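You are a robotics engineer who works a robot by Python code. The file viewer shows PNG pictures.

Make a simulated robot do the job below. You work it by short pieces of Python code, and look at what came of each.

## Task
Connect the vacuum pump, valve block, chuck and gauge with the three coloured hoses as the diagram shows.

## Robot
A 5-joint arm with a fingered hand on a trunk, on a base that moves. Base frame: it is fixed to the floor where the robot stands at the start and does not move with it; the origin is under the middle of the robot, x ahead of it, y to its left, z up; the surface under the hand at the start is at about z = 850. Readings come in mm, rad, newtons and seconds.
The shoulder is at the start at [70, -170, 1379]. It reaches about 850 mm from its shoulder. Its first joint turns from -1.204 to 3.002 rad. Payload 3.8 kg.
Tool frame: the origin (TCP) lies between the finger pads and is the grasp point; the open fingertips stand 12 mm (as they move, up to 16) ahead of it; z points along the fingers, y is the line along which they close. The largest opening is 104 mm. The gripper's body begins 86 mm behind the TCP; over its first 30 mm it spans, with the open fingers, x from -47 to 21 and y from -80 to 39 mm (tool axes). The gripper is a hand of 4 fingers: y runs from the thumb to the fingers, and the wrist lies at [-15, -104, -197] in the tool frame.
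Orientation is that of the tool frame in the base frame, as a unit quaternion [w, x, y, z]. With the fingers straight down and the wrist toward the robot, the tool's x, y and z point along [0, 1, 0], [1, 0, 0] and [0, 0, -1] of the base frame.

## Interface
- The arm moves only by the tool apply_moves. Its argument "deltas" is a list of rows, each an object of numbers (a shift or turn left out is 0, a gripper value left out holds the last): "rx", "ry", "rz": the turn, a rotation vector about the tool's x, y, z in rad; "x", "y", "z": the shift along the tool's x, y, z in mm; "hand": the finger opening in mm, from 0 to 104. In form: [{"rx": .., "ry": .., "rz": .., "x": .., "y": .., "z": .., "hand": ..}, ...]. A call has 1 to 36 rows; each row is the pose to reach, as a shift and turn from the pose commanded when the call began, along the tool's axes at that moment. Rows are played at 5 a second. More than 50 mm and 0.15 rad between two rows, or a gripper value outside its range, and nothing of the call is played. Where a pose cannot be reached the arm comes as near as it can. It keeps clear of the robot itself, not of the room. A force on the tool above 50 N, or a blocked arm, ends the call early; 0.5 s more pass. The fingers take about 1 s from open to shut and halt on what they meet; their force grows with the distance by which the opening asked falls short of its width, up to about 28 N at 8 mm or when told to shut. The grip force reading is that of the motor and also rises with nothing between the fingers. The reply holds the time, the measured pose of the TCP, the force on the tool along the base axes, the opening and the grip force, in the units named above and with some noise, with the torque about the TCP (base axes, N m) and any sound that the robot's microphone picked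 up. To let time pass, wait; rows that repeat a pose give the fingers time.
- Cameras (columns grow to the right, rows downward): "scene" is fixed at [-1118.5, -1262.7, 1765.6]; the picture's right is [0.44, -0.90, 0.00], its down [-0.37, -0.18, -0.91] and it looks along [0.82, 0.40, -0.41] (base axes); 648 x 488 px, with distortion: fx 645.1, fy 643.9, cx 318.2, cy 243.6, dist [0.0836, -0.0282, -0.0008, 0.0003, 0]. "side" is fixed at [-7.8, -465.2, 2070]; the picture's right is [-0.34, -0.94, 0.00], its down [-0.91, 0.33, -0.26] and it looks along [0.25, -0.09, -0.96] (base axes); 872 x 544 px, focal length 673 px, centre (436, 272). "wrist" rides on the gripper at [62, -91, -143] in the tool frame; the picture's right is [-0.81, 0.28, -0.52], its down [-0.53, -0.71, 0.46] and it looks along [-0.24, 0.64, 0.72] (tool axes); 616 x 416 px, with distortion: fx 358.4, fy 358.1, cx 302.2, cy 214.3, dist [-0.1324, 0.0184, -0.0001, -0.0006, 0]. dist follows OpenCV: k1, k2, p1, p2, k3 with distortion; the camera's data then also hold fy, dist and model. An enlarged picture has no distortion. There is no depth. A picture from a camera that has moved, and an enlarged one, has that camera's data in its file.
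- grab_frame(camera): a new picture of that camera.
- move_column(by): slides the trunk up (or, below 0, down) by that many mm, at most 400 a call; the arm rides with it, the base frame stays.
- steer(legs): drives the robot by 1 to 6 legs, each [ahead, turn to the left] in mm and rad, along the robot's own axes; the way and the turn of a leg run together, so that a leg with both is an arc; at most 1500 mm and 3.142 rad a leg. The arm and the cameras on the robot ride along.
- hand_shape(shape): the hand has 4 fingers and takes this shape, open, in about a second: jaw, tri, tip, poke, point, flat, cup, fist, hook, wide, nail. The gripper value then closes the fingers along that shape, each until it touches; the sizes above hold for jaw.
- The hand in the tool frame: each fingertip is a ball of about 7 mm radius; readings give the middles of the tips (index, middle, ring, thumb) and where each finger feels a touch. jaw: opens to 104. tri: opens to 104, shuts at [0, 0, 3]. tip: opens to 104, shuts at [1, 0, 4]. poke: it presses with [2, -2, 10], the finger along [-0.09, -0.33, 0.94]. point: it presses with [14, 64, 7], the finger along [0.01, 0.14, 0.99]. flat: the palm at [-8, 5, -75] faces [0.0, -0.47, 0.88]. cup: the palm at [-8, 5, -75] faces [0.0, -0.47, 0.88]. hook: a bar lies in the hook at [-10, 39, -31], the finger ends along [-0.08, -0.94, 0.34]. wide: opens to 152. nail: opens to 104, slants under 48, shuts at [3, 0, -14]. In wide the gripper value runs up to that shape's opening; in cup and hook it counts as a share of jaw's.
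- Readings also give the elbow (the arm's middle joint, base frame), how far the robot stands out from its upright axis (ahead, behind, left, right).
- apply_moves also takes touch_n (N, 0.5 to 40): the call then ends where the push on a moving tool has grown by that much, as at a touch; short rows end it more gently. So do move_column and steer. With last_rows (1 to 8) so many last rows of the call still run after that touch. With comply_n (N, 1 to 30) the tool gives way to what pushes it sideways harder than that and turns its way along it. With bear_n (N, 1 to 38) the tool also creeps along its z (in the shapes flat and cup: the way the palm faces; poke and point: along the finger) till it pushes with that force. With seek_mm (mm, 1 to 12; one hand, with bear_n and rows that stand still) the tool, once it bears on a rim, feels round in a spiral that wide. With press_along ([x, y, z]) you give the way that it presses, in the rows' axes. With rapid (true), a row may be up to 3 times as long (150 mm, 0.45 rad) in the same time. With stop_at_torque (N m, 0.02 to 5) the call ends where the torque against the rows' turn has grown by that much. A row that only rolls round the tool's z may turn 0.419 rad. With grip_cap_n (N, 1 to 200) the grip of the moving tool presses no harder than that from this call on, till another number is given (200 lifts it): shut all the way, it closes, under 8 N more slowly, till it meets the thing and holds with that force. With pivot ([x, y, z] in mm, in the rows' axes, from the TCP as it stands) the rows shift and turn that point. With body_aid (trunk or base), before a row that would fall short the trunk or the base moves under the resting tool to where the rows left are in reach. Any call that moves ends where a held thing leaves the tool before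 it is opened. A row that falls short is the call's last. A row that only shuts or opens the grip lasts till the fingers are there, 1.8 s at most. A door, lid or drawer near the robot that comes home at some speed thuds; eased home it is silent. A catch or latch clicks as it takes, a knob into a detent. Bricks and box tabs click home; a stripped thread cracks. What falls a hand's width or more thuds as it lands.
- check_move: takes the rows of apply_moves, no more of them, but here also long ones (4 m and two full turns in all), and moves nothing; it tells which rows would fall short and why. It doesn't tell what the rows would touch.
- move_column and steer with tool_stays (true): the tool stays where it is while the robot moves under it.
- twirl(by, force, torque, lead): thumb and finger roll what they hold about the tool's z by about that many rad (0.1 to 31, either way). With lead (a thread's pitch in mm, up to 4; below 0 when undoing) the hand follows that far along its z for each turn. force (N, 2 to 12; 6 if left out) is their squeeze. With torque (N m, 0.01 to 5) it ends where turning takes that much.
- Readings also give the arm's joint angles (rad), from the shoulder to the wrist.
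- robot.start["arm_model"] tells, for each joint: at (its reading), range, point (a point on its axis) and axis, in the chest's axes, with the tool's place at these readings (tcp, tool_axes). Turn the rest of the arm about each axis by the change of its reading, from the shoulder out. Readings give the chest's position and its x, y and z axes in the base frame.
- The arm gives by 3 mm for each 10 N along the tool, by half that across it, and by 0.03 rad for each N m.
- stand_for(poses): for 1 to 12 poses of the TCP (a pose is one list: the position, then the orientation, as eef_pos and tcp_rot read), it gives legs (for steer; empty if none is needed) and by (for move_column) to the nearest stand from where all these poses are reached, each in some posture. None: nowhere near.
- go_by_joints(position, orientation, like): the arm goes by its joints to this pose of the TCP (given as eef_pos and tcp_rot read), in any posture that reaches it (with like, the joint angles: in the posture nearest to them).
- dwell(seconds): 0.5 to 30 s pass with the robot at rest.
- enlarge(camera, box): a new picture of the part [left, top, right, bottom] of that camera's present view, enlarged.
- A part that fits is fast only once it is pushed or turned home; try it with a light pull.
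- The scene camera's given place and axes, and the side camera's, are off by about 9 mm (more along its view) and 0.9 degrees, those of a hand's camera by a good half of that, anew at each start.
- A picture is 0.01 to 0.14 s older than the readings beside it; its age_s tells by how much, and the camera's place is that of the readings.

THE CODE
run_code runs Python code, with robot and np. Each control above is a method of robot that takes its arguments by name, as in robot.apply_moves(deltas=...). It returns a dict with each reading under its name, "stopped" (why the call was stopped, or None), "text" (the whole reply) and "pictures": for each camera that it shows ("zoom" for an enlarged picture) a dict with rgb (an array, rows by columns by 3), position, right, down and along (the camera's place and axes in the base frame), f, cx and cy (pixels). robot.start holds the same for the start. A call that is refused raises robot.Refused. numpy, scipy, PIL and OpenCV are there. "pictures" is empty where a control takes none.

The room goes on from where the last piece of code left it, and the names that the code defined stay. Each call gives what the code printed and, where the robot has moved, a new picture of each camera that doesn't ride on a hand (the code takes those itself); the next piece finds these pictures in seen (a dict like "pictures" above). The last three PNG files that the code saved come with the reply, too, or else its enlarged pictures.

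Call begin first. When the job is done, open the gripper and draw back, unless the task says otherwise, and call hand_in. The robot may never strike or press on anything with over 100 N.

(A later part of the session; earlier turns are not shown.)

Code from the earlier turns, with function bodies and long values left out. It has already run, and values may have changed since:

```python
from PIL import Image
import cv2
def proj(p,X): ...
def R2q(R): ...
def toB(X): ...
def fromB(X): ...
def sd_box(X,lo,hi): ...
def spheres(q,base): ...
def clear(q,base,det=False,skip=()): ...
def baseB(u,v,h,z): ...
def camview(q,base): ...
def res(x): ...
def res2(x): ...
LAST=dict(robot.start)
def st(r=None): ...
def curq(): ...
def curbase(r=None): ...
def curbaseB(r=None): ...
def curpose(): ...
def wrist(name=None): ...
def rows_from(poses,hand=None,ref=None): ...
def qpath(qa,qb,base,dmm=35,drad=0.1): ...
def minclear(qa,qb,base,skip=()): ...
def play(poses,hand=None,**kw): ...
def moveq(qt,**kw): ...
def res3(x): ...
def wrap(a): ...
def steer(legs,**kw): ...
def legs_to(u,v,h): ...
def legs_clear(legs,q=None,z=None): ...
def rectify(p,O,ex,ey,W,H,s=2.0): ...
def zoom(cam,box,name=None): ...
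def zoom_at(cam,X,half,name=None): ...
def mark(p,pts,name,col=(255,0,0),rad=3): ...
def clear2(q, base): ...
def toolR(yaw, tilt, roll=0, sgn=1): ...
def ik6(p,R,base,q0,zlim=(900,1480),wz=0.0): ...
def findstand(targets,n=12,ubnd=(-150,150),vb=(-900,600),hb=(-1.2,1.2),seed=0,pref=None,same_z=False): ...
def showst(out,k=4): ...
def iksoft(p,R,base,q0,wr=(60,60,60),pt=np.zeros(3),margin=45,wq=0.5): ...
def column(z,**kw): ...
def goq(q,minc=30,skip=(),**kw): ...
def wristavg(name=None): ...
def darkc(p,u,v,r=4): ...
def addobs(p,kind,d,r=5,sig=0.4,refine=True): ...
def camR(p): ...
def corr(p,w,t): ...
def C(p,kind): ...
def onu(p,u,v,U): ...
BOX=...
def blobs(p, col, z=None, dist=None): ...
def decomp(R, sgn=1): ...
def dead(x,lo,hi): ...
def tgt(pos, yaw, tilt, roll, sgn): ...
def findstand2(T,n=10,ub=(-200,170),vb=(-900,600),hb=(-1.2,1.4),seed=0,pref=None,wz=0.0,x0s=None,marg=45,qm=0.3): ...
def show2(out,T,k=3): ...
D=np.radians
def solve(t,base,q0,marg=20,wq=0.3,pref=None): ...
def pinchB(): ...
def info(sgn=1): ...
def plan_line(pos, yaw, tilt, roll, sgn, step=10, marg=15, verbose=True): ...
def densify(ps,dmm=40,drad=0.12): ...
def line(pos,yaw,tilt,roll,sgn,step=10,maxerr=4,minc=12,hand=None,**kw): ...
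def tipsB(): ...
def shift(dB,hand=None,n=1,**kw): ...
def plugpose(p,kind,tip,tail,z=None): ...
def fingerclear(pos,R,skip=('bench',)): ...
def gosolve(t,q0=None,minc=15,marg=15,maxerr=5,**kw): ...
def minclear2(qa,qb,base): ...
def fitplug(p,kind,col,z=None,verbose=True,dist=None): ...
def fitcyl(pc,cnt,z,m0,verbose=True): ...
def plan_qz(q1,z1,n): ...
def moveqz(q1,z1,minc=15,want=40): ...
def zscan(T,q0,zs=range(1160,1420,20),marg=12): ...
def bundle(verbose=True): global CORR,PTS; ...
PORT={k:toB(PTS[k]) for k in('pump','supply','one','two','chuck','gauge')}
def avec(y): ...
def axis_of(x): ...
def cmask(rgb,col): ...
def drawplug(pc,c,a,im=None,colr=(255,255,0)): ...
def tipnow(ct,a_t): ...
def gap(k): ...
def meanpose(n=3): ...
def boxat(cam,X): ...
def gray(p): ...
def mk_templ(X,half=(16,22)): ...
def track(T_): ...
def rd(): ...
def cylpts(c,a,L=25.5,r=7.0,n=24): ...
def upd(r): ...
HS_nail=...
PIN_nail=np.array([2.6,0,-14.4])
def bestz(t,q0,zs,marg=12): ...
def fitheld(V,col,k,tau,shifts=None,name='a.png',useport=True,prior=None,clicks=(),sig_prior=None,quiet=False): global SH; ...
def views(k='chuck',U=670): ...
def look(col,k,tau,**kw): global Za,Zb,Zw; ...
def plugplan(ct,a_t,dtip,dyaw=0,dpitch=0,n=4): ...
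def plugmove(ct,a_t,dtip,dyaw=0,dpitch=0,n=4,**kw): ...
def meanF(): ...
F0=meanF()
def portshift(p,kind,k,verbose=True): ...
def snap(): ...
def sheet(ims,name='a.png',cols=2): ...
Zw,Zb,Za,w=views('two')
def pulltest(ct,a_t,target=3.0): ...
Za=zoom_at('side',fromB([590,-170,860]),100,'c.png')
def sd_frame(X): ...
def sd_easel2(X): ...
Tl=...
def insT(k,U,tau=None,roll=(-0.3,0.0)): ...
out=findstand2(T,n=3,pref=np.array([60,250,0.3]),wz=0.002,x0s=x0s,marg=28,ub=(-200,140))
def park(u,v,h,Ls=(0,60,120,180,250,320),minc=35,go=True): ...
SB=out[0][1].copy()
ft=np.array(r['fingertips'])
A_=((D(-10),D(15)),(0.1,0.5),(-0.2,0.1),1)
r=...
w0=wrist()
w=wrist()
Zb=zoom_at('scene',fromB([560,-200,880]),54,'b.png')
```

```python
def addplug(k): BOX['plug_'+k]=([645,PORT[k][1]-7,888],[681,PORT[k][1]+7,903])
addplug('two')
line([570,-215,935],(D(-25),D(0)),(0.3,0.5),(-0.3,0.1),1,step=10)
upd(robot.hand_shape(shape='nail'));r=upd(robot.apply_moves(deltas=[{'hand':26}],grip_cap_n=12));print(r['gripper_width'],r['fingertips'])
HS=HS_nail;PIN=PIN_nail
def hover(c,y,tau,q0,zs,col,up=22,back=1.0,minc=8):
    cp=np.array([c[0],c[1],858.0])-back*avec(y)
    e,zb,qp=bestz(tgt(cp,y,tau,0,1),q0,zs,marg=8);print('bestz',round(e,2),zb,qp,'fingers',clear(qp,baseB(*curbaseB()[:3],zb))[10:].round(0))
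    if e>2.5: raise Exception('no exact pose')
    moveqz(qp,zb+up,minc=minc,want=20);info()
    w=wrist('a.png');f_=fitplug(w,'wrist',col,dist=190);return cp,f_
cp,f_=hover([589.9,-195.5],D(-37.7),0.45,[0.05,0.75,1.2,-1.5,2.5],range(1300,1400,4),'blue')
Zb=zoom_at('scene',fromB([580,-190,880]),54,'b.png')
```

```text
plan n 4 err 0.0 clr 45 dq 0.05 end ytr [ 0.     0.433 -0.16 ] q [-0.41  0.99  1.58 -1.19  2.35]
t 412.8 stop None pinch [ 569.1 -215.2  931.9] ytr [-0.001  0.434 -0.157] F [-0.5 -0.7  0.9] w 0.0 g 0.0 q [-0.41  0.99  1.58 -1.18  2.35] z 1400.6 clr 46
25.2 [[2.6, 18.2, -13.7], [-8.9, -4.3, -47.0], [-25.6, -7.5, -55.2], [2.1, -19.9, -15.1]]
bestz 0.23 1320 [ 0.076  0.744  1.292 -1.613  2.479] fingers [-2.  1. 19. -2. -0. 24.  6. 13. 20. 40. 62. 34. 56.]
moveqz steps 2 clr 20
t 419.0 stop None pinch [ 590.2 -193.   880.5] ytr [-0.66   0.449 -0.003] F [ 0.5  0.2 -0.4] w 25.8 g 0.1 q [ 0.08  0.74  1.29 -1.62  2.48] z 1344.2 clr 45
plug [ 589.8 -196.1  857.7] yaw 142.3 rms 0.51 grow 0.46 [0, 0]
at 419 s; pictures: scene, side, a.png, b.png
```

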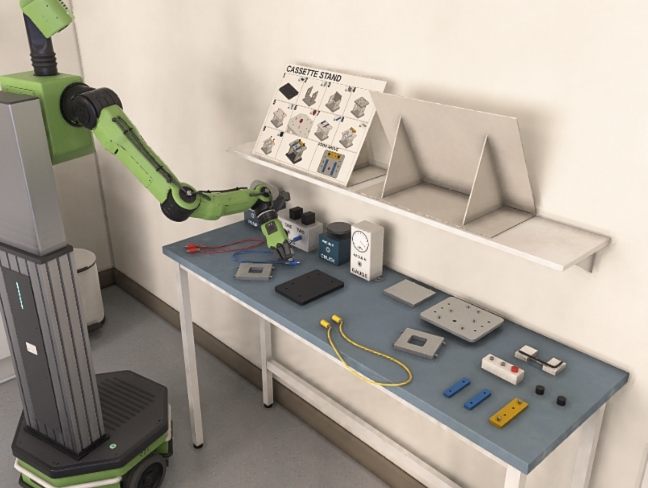

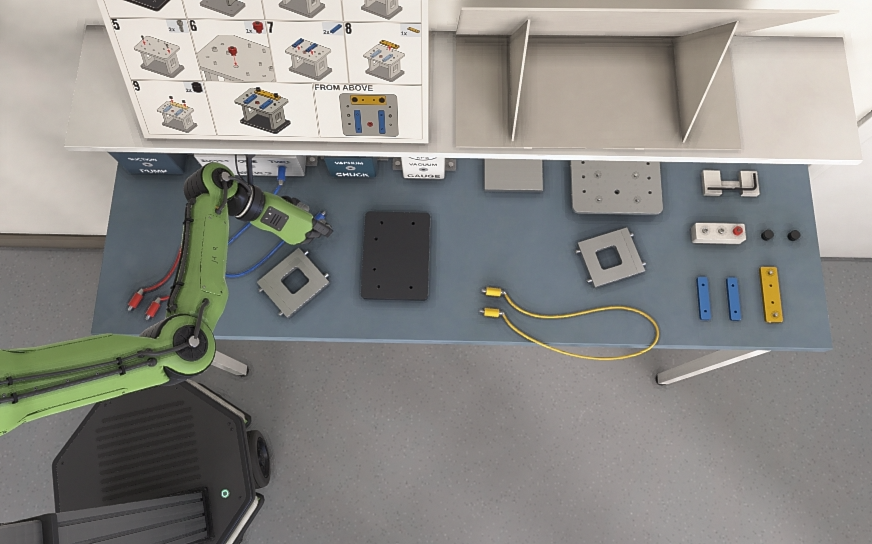

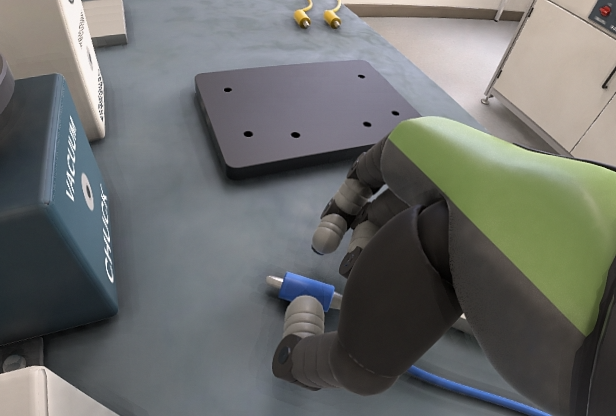

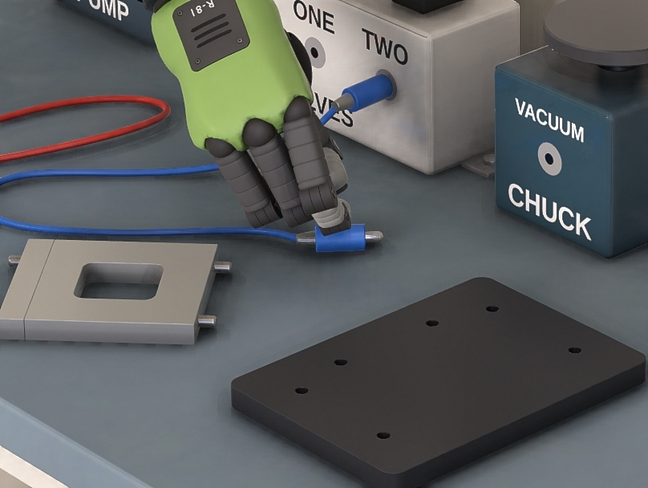

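```python
def grab(c,y,tau,back=1.0,lat=-1.0):
    cp=np.array([c[0],c[1],0])-back*avec(y)+lat*avec(y+np.pi/2);d=cp-pinchB();d[2]=0
    if np.linalg.norm(d)>1.6: line([cp[0],cp[1],pinchB()[2]],y,(tau-0.03,tau+0.03),(-0.012,0.012),1,step=3,minc=8)
    column(curbase()[3]-(pinchB()[2]-867),touch_n=3);info()
    r=column(curbase()[3]-(pinchB()[2]-855),touch_n=3);info();print(LAST['touch'],tipsB().round(1))
    if pinchB()[2]>859.3 or (LAST['touch'] and LAST['touch'][0] is None and LAST['touch'][3] is None):
        column(curbase()[3]-2.5,touch_n=3.5);info();print(LAST['touch'],tipsB().round(1))
    s0=snap()
    if pinchB()[2]>860.5: sheet([s0]);raise Exception('too high')
    upd(robot.apply_moves(deltas=[{'hand':0}],grip_cap_n=10));upd(robot.dwell(seconds=1));info();print(LAST['fingertips'],LAST['touch'])
    column(curbase()[3]+6);s1=snap()
    for cap in (16,24):
        upd(robot.apply_moves(deltas=[{'hand':0}]*4,grip_cap_n=cap));upd(robot.dwell(seconds=0.7))
    info();print(LAST['fingertips'],LAST['touch']);sheet([s0,s1,snap()])
grab([589.8,-196.0],D(-37.7),0.45)
```

```text
plan n 2 err 0.0 clr 43 dq 0.01 end ytr [-0.658  0.449 -0.002] q [ 0.07  0.75  1.28 -1.61  2.48]
t 419.9 stop None pinch [ 587.1 -197.6  881.4] ytr [-0.661  0.451 -0.002] F [ 1.3  0.2 -0.3] w 25.8 g 0.1 q [ 0.07  0.75  1.28 -1.61  2.48] z 1344.7 clr 44
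t 421.4 stop None pinch [ 587.1 -198.7  866. ] ytr [-0.661  0.451 -0.002] F [-0.2  0.2  0.5] w 25.8 g 0.0 q [ 0.07  0.75  1.28 -1.61  2.48] z 1328.8 clr 28
COL STOPPED the force on the tool changed by as much as was asked; the commanded pose is now the measured one
t 422.7 stop the force on the tool changed by as much as was asked; the commanded pose is now the measured one pinch [ 587.4 -198.9  858.6] ytr [-0.662  0.453 -0.005] F [0.6 0.4 0.3] w 26.7 g 0.0 q [ 0.07  0.75  1.3  -1.62  2.48] z 1319.0 clr 21
[None, None, None, [-2.3, -23.4, -7.0]] [[ 575.3 -214.7  858.2]
 [ 600.1 -181.7  858.6]]
t 425.4 stop None pinch [ 586.9 -198.9  858.5] ytr [-0.662  0.452 -0.008] F [-0.2  0.7 -0.1] w 7.7 g 10.1 q [ 0.07  0.75  1.29 -1.62  2.48] z 1319.1 clr 21
[[3.5, 9.8, -13.0], [-9.5, -3.1, -58.5], [-25.0, -5.0, -64.8], [2.3, -12.9, -16.5]] [[2.9, 5.7, -13.1], None, None, [3.4, -7.9, -14.1]]
t 429.4 stop None pinch [ 587.4 -198.4  864.4] ytr [-0.661  0.452 -0.004] F [ 0.3 -0.2 -0.1] w 5.7 g 24.0 q [ 0.07  0.75  1.29 -1.61  2.48] z 1327.4 clr 27
[[3.8, 9.5, -13.2], [-9.0, -2.9, -58.5], [-25.3, -3.7, -65.7], [2.9, -13.1, -15.3]] [[4.4, 4.7, -10.5], None, None, [4.3, -7.9, -13.5]]
at 429 s; pictures: scene, side, a.png
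```

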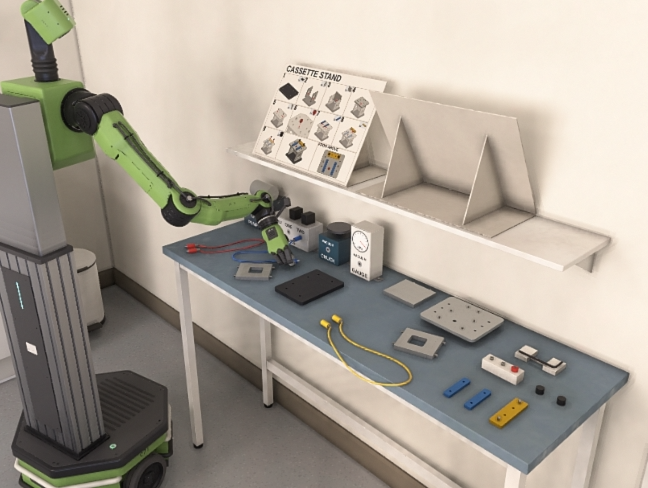

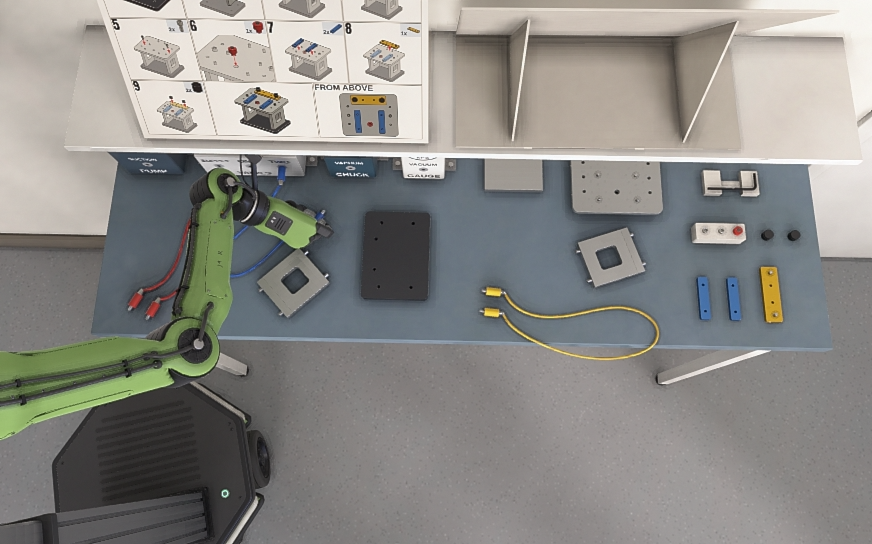

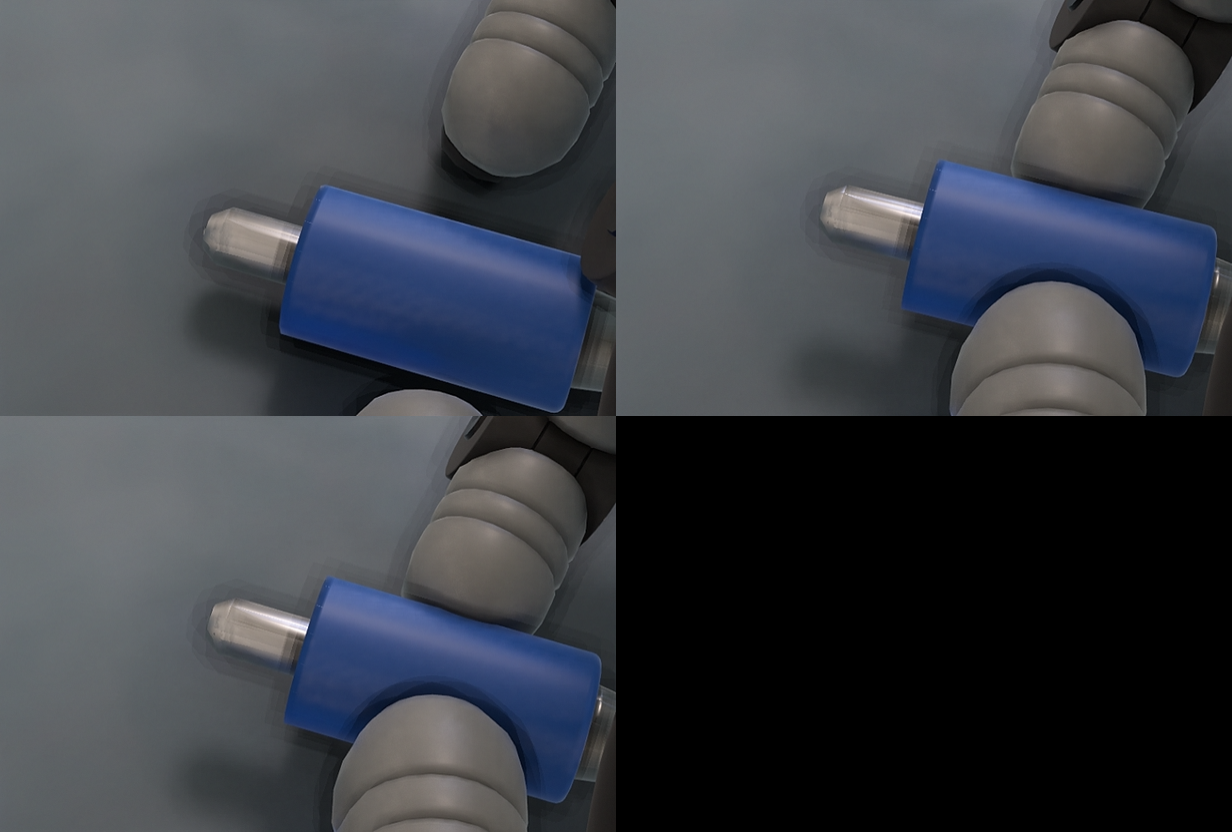

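```python
line([598,-215,900],D(-28),(0.4,0.5),(-0.3,0.05),1,step=8)
line([644,-259.8,896.3],0,0.45,(-0.45,0.1),1,step=8);print(LAST['fingertips'],LAST['touch'])
ct,a_t,dd=look('blue','chuck',0.45)
```

```text
plan n 6 err 0.0 clr 33 dq 0.02 end ytr [-0.489  0.462 -0.083] q [ 0.01  0.83  1.39 -1.57  2.36]
t 431.0 stop None pinch [ 597.2 -212.8  899.1] ytr [-0.486  0.459 -0.083] F [1.4 0.1 0.1] w 5.7 g 23.7 q [ 0.    0.83  1.39 -1.58  2.36] z 1327.4 clr 50
plan n 9 err 0.0 clr 47 dq 0.07 end ytr [-0.     0.45  -0.175] q [-0.05  0.92  1.23 -1.04  2.06]
t 433.2 stop None pinch [ 643.4 -259.6  897.1] ytr [-0.003  0.449 -0.175] F [-0.4  0.6 -0.3] w 5.7 g 24.1 q [-0.06  0.92  1.23 -1.04  2.06] z 1327.4 clr 48
[[3.8, 9.5, -13.2], [-9.0, -2.9, -58.5], [-25.3, -3.7, -65.7], [2.9, -13.1, -15.3]] [[3.7, 4.4, -11.8], None, None, [3.3, -8.2, -12.3]]
wrist port offset mm [ 0.03 -0.41] score 0.27 px [118.4 151.3]
scene port offset mm [-2.51  1.  ] score 0.09 px [327.6 196.6]
side port offset mm [ 0.24 -0.09] score 0.35 px [449.8 238.3]
centre tool [  3.22  -1.01 -11.32] axis tool [ 0.941 -0.068  0.333] tau 0.340 | yaw 4.7 pitch 5.6 deg tip-port [-13.94   1.84   0.95]
at 434 s; pictures: scene, side, a.png
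```

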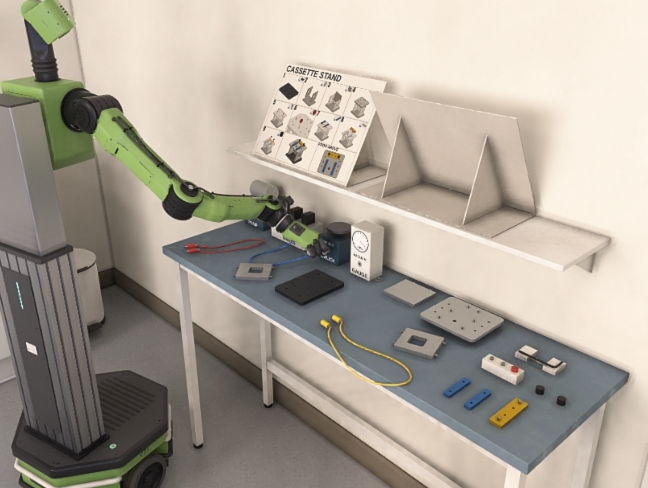

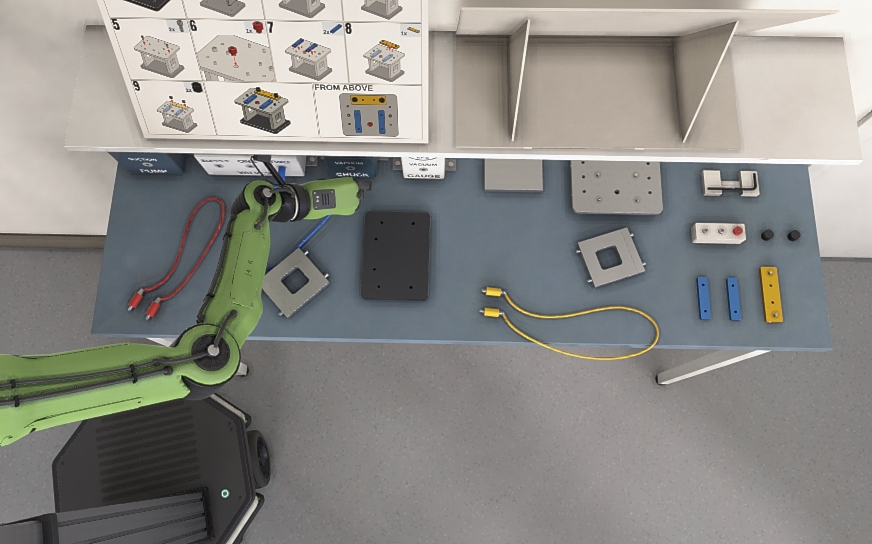

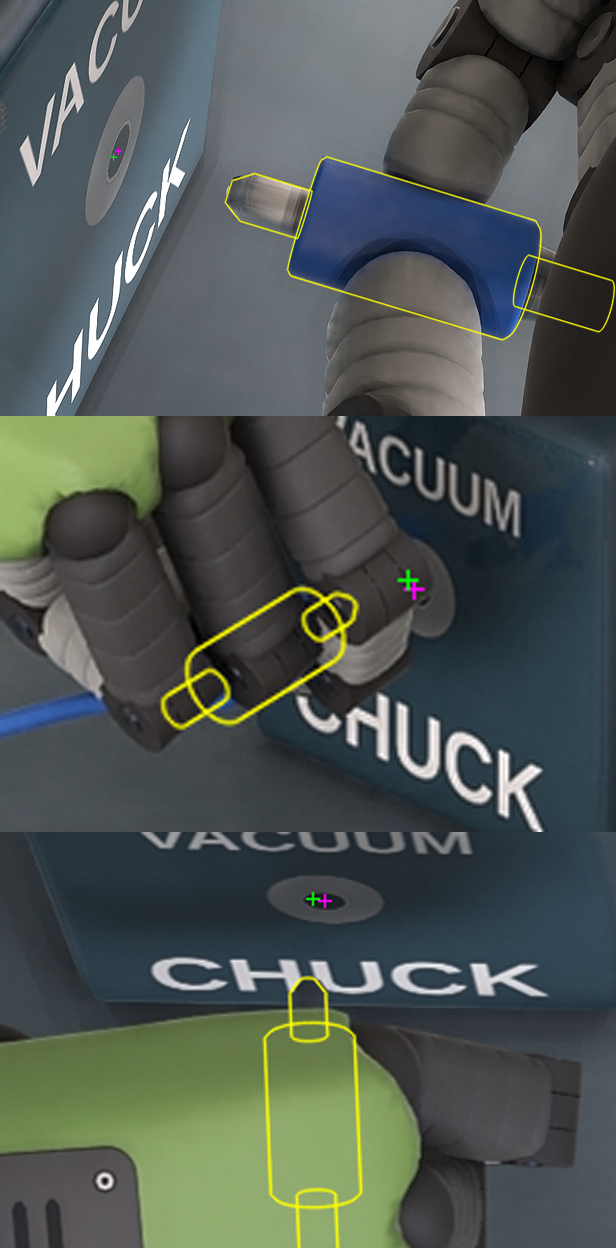

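```python
FIX={'side':np.array([0.26,-0.1]),'scene':np.array([0.31,-0.18])}
ct,a_t,dd=fitheld([(Zw,'wrist'),(Za,'side')],'blue','chuck',0.45,shifts=FIX,name='b.png')
def crop(p,kind,ct,a_t,hw=45,name='a.png',shift=None,s=8):
    P0,R=curpose();pc=C(p,kind);c=P0+R@ct;a=R@a_t;ppm=p['f']/((c-pc['position'])@pc['along'])
    if shift is not None: pc['cx']+=shift[0]*ppm;pc['cy']+=shift[1]*ppm
    u=np.round(proj(pc,c+22*a)[0]).astype(int);x0,y0=u[0]-hw,u[1]-hw
    im=cv2.resize(p['rgb'][y0:y0+2*hw,x0:x0+2*hw],None,fx=s,fy=s,interpolation=cv2.INTER_CUBIC);im=np.clip((im/255.)**0.65*255,0,255).astype(np.uint8)
    q=dict(pc);q['f']=pc['f']*s;q['cx']=(pc['cx']-x0+.5)*s-.5;q['cy']=(pc['cy']-y0+.5)*s-.5;q['rgb']=im
    Image.fromarray(np.hstack([im,drawplug(q,c,a)])).save(name);print('px per mm',ppm*s,'origin',x0,y0)
crop(Za,'side',ct,a_t,shift=FIX['side'],hw=36)
```

```text
wrist port offset mm [ 0.03 -0.41] score 0.27 px [118.4 151.3]
centre tool [  3.09  -0.83 -11.05] axis tool [ 0.938 -0.063  0.34 ] tau 0.347 | yaw 4.4 pitch 5.2 deg tip-port [-13.91   1.49   0.54]
px per mm 25.52638507930975 origin 406 242
at 434 s; pictures: b.png, a.png
```

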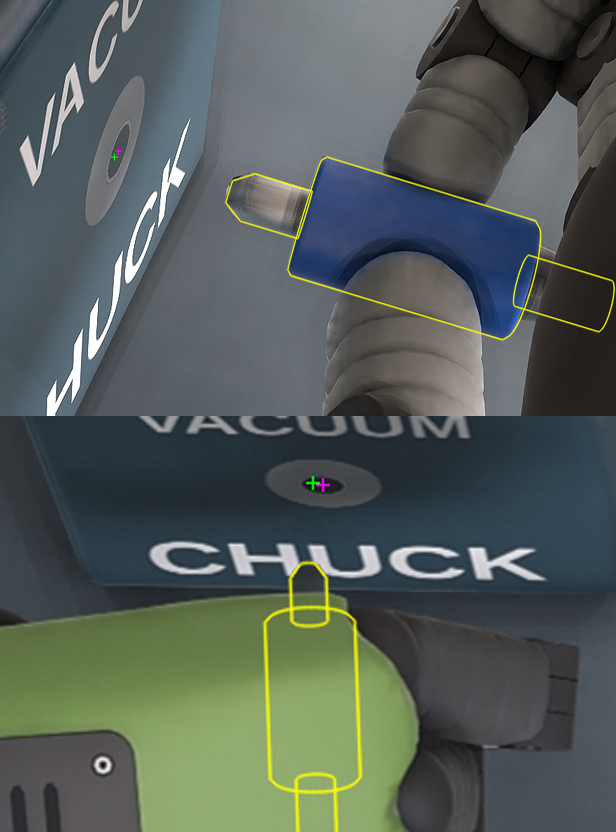

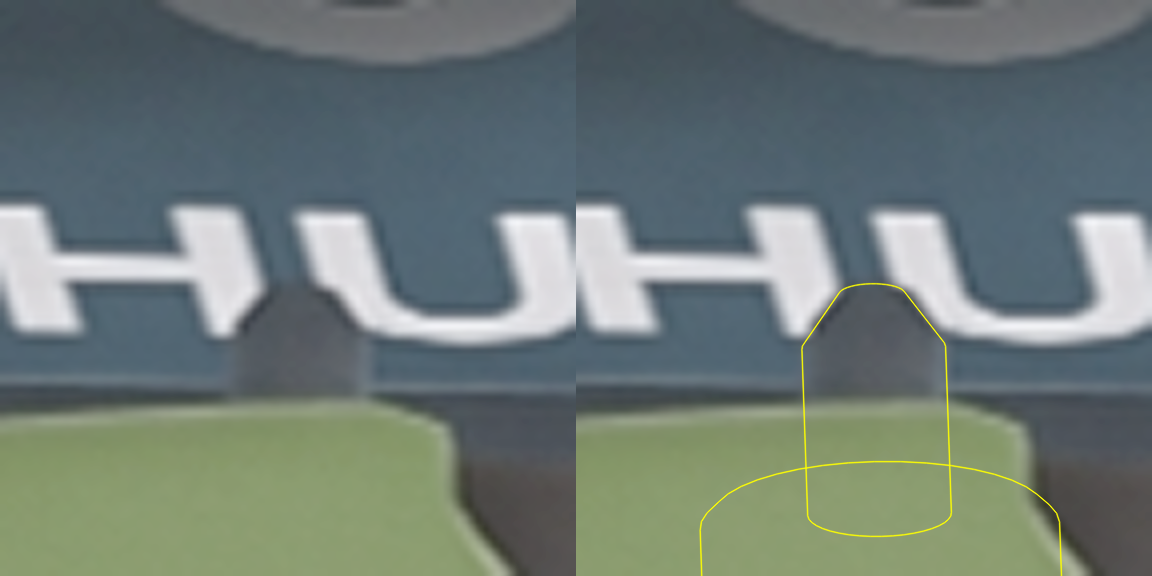

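```python
def look(col,k,tau,cams=('wrist','side'),**kw):
    global Zw,Zb,Za
    Zw,Zb,Za,w=views(k);V={'wrist':Zw,'scene':Zb,'side':Za};return fitheld([(V[c],c) for c in cams],col,k,tau,**kw)
_,yw,pt=tipnow(ct,a_t)
plugmove(ct,a_t,[-8-dd[0],-dd[1],-dd[2]],-yw*0.85,-pt*0.85,n=5,touch_n=3)
ct,a_t,dd=look('blue','chuck',0.36,prior=(ct,a_t),sig_prior=0.4,shifts=FIX)
for U in (-4.5,-2.0):
    plugmove(ct,a_t,[U-dd[0],-dd[1]*0.7,-dd[2]*0.7],n=3,touch_n=3)
    ct,a_t,dd=look('blue','chuck',0.36,prior=(ct,a_t),sig_prior=0.4,shifts=FIX)
```

```text
asked [ 5.91 -1.49 -0.54] read [ 6.07 -2.61  0.72] F [-0.5 -0.3 -0.7] g 24.3 stop None []
wrist port offset mm [-0.54  0.06] score 0.15 px [155.8 191.4]
centre tool [  3.92  -1.57 -10.55] axis tool [ 0.941 -0.06   0.332] tau 0.339 | yaw 0.7 pitch 1.3 deg tip-port [-6.57 -0.71  1.1 ]
asked [ 2.07  0.49 -0.77] read [ 2.28  1.09 -1.84] F [ 0.2  0.2 -0.2] g 23.9 stop None []
wrist port offset mm [-0.4  -0.79] score 0.12 px [184.5 178.4]
centre tool [  2.78  -1.11 -11.37] axis tool [ 0.94  -0.062  0.334] tau 0.342 | yaw 0.8 pitch 1.0 deg tip-port [-5.16  0.16  0.52]
asked [ 3.16 -0.11 -0.36] read [ 3.41 -1.09 -1.8 ] F [ 0.2 -0.  -0.4] g 23.6 stop None []
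wrist port offset mm [-1.15 -0.35] score 0.13 px [207.8 187.7]
centre tool [  2.74  -1.2  -11.64] axis tool [ 0.94  -0.065  0.336] tau 0.344 | yaw 1.0 pitch 0.8 deg tip-port [-1.79 -0.69 -1.22]
at 439 s; pictures: scene, side, a.png
```

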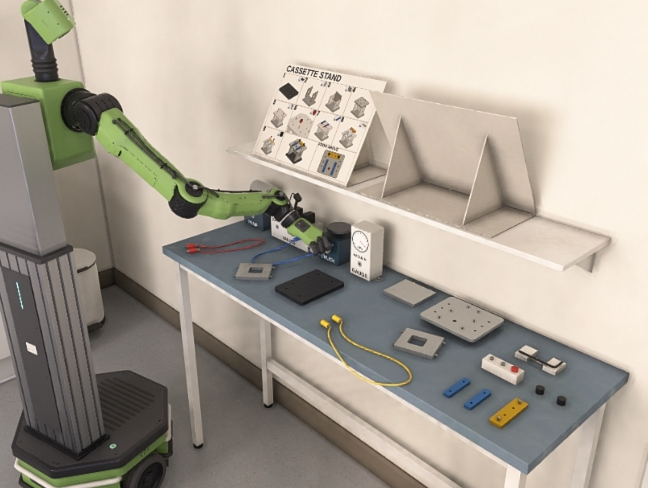

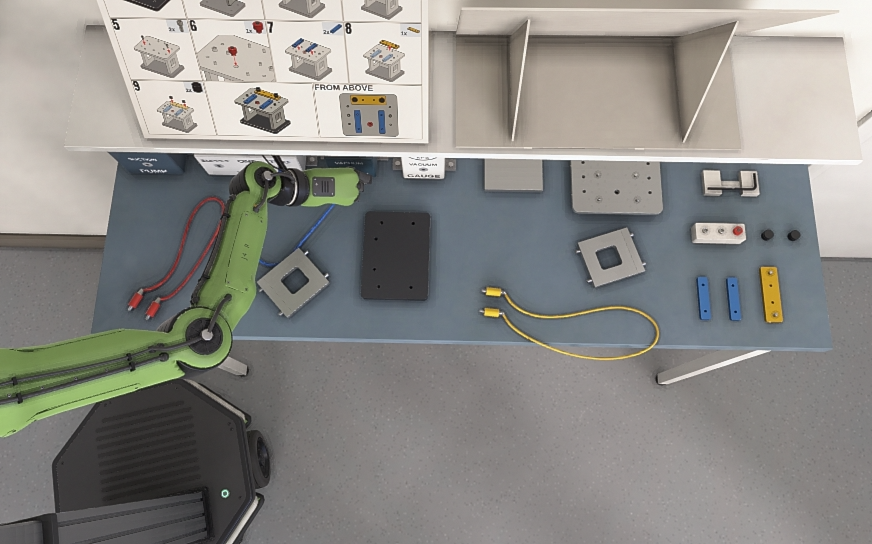

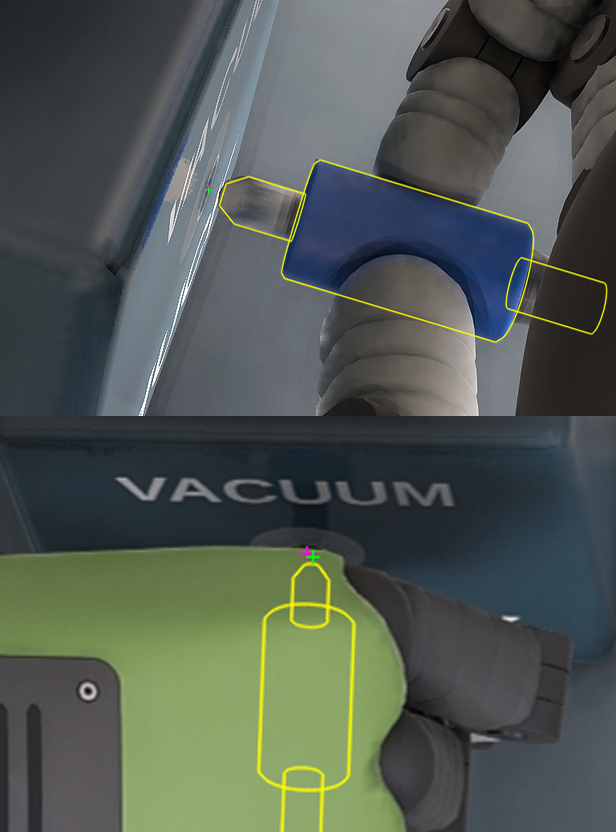

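```python
def feed(ct,a_t,steps,first=(0,0),fmax=2.5,du=1.4,tn=5):
    ims=[];lat=np.array(first,float);heard=False
    for i in range(steps):
        r=plugmove(ct,a_t,[du,lat[0],lat[1]],n=2,touch_n=tn);heard='snap' in r['text']
        F=meanF()-F0;heard|='snap' in LAST['text'];print('   F',F.round(2),'w',LAST['gripper_width']);ims.append(snap())
        lat=np.clip(0.35*dead(F[1:],-0.4,0.4),-0.6,0.6)
        if heard or r['stopped'] or -F[0]>fmax: break
    sheet(ims[-4:]);return heard
F0=(meanF()+meanF())/2;print(F0)
feed(ct,a_t,4,first=(0.4,0.8))
```

```text
[-0.164 -0.074 -0.14 ]
asked [1.4 0.4 0.8] read [1.04 1.1  2.34] F [ 1.2 -0.7 -0.7] g 23.5 stop None []
   F [-0.33 -0.41 -0.36] w 5.3
asked [ 1.4 -0.   0. ] read [ 0.46  0.21 -0.2 ] F [-1.1  0.6 -0.8] g 24.1 stop None []
   F [-0.86 -0.66 -0.5 ] w 5.3
asked [ 1.4  -0.09 -0.03] read [1.42 1.02 0.43] F [-2.5 -0.7 -1. ] g 24.3 stop None []
   F [-2.13 -0.5  -0.95] w 5.3
asked [ 1.4  -0.04 -0.19] read [ 0.38 -1.26 -0.  ] F [-3.6 -0.  -0.7] g 23.8 stop None []
   F [-4.11 -0.12 -0.17] w 5.3
at 445 s; pictures: scene, side, a.png
```

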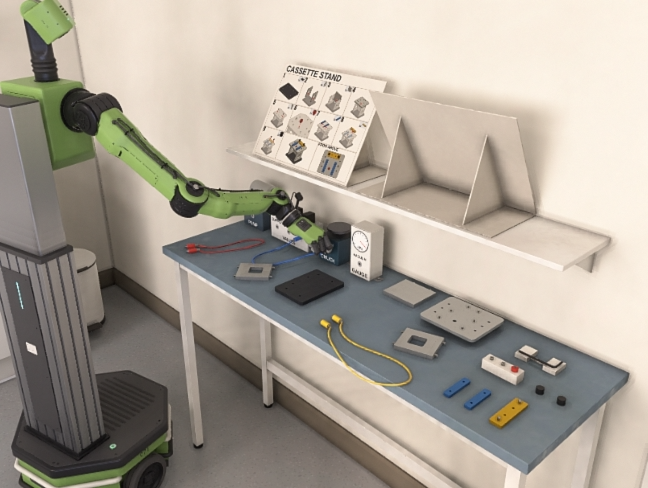

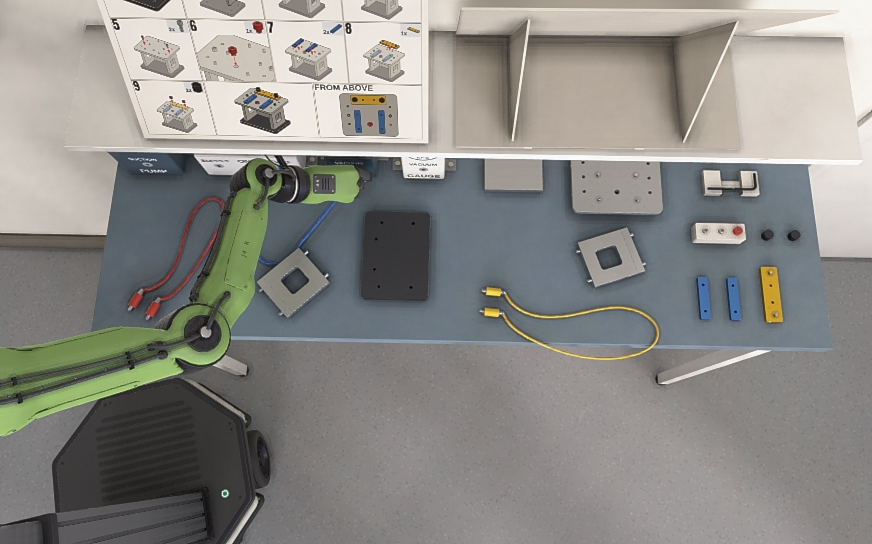

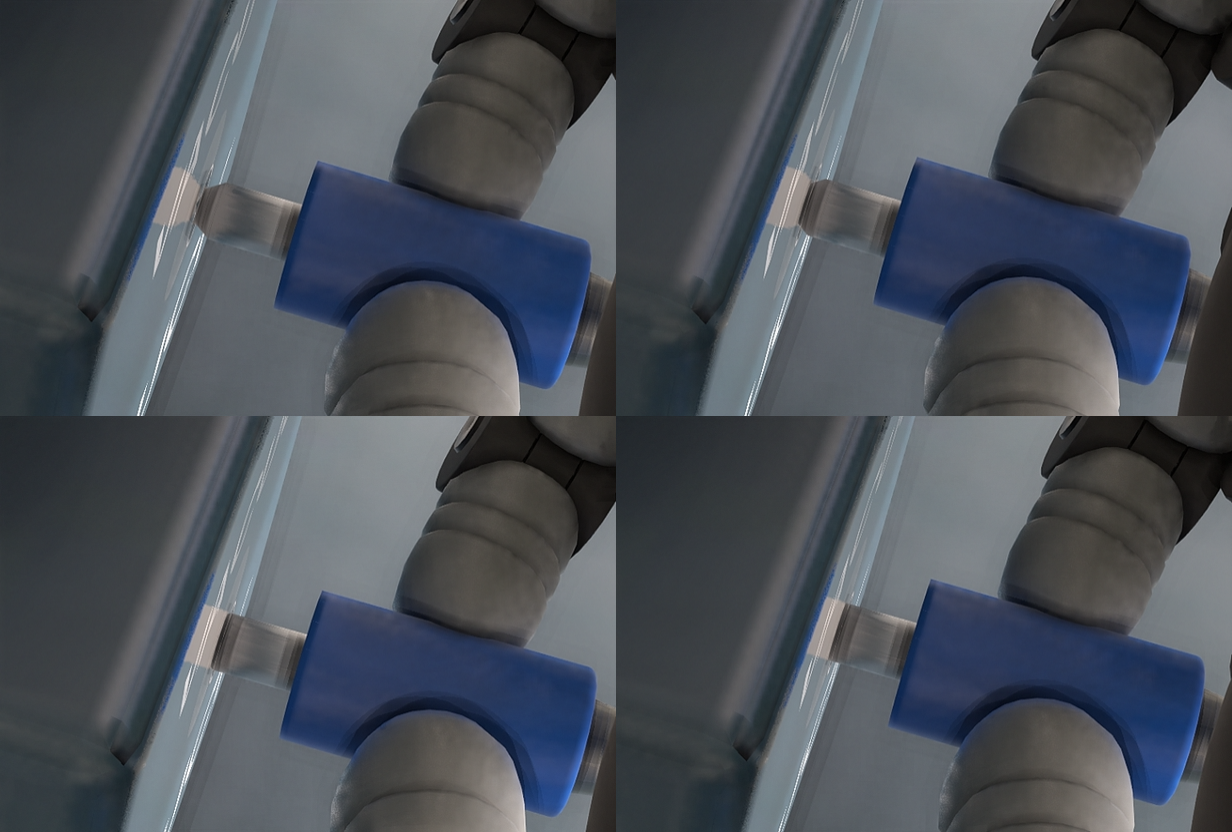

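```python
h=feed(ct,a_t,10,fmax=15,tn=7);print(h,clear(curq(),curbase(),True))
```

```text
asked [1.4 0.  0. ] read [2.32 1.17 0.11] F [-5.1 -0.2 -0.8] g 24.2 stop None []
   F [-4.86 -0.4   0.44] w 5.3
asked [ 1.4  -0.    0.01] read [ 0.25 -0.03 -0.25] F [-4.9 -1.8  0.1] g 23.5 stop None []
   F [-5.34 -0.71  0.38] w 5.3
asked [ 1.4  -0.11  0.  ] read [-0.51 -1.04 -0.11] F [-7.4  0.1  1.1] g 24.0 stop None []
   F [-7.18 -0.07  0.98] w 5.4
asked [1.4 0.  0.2] read [ 0.98 -0.18  0.08] F [-9.7  0.1  0.8] g 24.2 stop None []
   F [-9.72  0.19  0.61] w 5.4
asked [1.4  0.   0.07] read [1.41 0.06 0.62] F [-10.5   1.2  -1.5] g 24.2 stop None []
   F [-10.48   0.13   0.06] w 5.9
asked [1.4 0.  0. ] read [ 2.97 -0.31 -1.36] F [-9.7  0.2  0.4] g 24.0 stop None ['heard: snap']
   F [-8.23  0.99  0.18] w 5.9
True {'bench': (34, 14), 'wall': (86, 21), 'shelf': (46, 8), 'bracket': (113, 9), 'easel1': (68, 8), 'pump': (191, 9), 'motor': (180, 9), 'valve': (32, 15), 'knobs': (32, 21), 'chuck': (5, 14), 'gauge': (48, 12), 'plate': (50, 16), 'plug_two': (59, 15), 'easel2': (100, 19)}
at 453 s; pictures: scene, side, a.png
```

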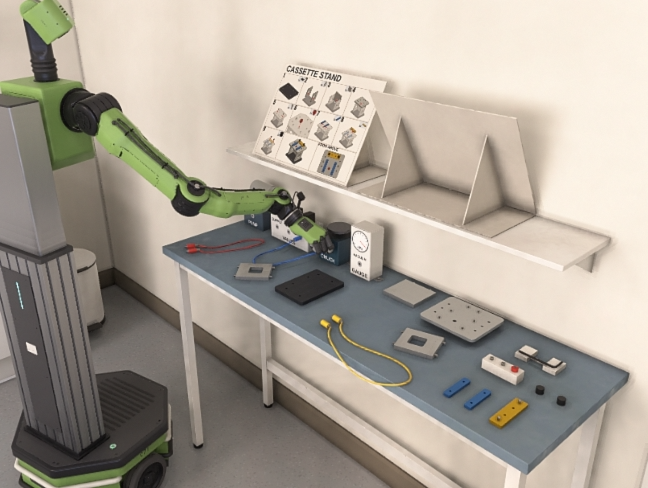

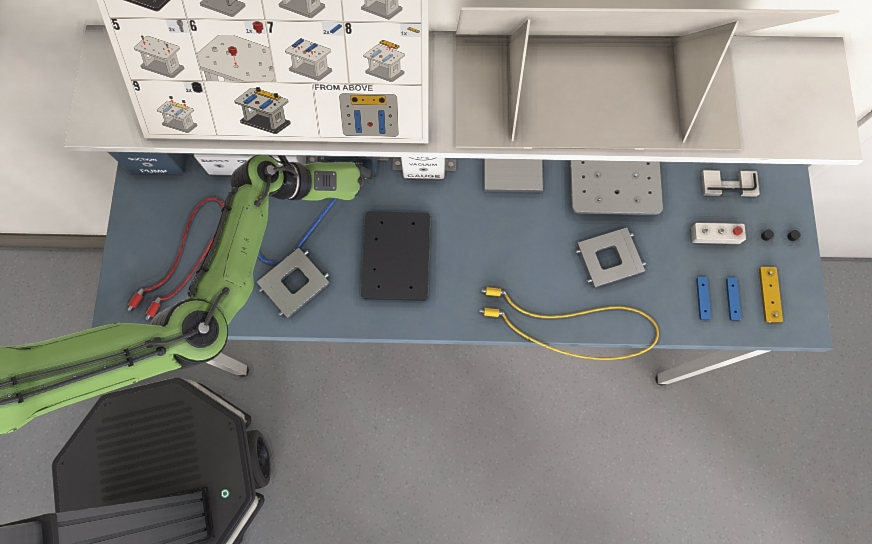

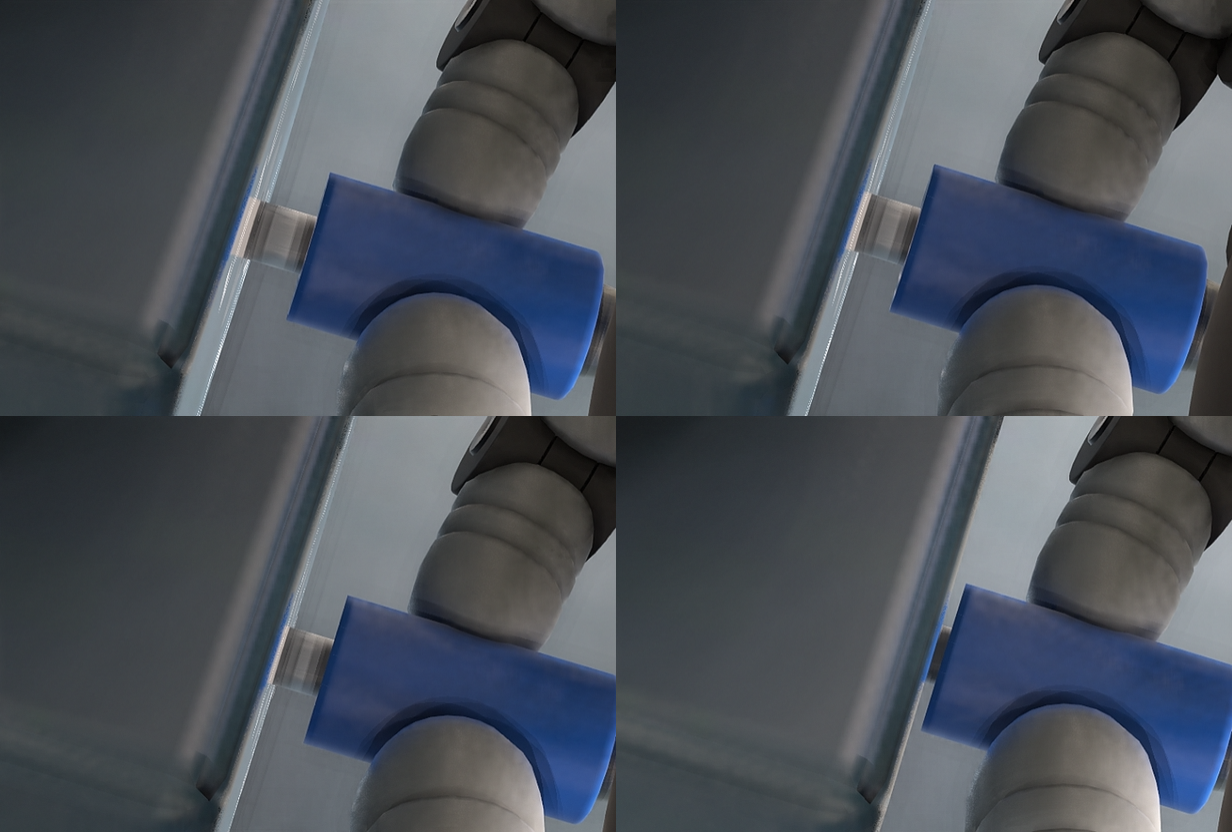

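```python
def finish(k,ct,a_t):
    plugmove(ct,a_t,[1.8,0,0],n=2,touch_n=7);print('F',meanF().round(2));s0=snap()
    s1=pulltest(ct,a_t,target=2.5)
    upd(robot.apply_moves(deltas=[{'hand':12},{'hand':18},{'hand':25}]));info();s2=snap();addplug(k)
    return [s0,s1,s2]
ims=finish('chuck',ct,a_t)
line([648,-260,915],0,(0.35,0.6),(-0.3,0),1,step=6,touch_n=4)
line([560,-240,950],(D(-10),D(15)),(0.3,0.6),(-0.4,0),1,step=12)
sheet(ims+[wrist()])
Za=zoom_at('side',fromB([600,-190,860]),110,'c.png');Zb=zoom_at('scene',fromB([620,-210,880]),54,'b.png')
```

```text
asked [1.8 0.  0. ] read [-0.08 -0.31 -0.  ] F [-10.4   1.2  -0.2] g 23.4 stop None []
F [-9.91  0.85 -0.97]
F [-9.96  0.89 -0.45]
asked [-1.8  0.   0. ] read [-0.19  0.15 -0.16] F [-8.1  0.3 -0.9] g 23.6 stop None []
F [-8.81  0.68 -0.39]
asked [-1.8  0.   0. ] read [0.17 0.37 0.81] F [-4.5 -0.3 -0.7] g 23.9 stop None []
F [-4.41 -0.29 -2.07]
asked [-1.8  0.   0. ] read [-0.58  0.33 -0.12] F [-2.2 -0.7 -1.5] g 23.7 stop None []
F [-1.68 -0.01 -1.36]
asked [-1.  0.  0.] read [-0.02 -0.21  0.1 ] F [ 0.   2.2 -2.2] g 23.9 stop None []
F [ 0.26  2.3  -2.36]
asked [-1.  0.  0.] read [-0.13  0.06  0.1 ] F [ 1.8  2.3 -2.5] g 24.3 stop None []
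F [ 2.56  1.92 -2.93]
asked [1.15 0.   0.  ] read [-0.73 -0.27  1.03] F [ 3.   1.3 -3.2] g 24.5 stop None []
F [ 2.51  0.74 -2.53]
t 463.7 stop None pinch [ 666.1 -260.   897.8] ytr [-0.048  0.371 -0.149] F [ 0.4 -0.1  1. ] w 25.4 g 0.0 q [ 0.14  0.86  1.09 -1.12  1.9 ] z 1327.3 clr 22
plan n 5 err 0.0 clr 25 dq 0.03 end ytr [-0.    0.35 -0.22] q [ 0.01  0.92  1.24 -1.17  1.93]
t 465.1 stop None pinch [ 646.8 -259.4  915.9] ytr [-0.004  0.352 -0.221] F [-0.1 -0.6  0.6] w 25.4 g 0.0 q [ 0.01  0.92  1.24 -1.18  1.94] z 1327.3 clr 42
plan n 8 err 0.0 clr 39 dq 0.07 end ytr [-0.175  0.3   -0.37 ] q [-0.27  1.03  1.63 -1.62  2.2 ]
t 467.1 stop None pinch [ 559.8 -242.3  948.8] ytr [-0.177  0.3   -0.371] F [ 0.2 -0.5 -0.1] w 25.6 g 0.0 q [-0.26  1.03  1.62 -1.62  2.2 ] z 1327.3 clr 53
at 467 s; pictures: scene, side, a.png, c.png, b.png
```

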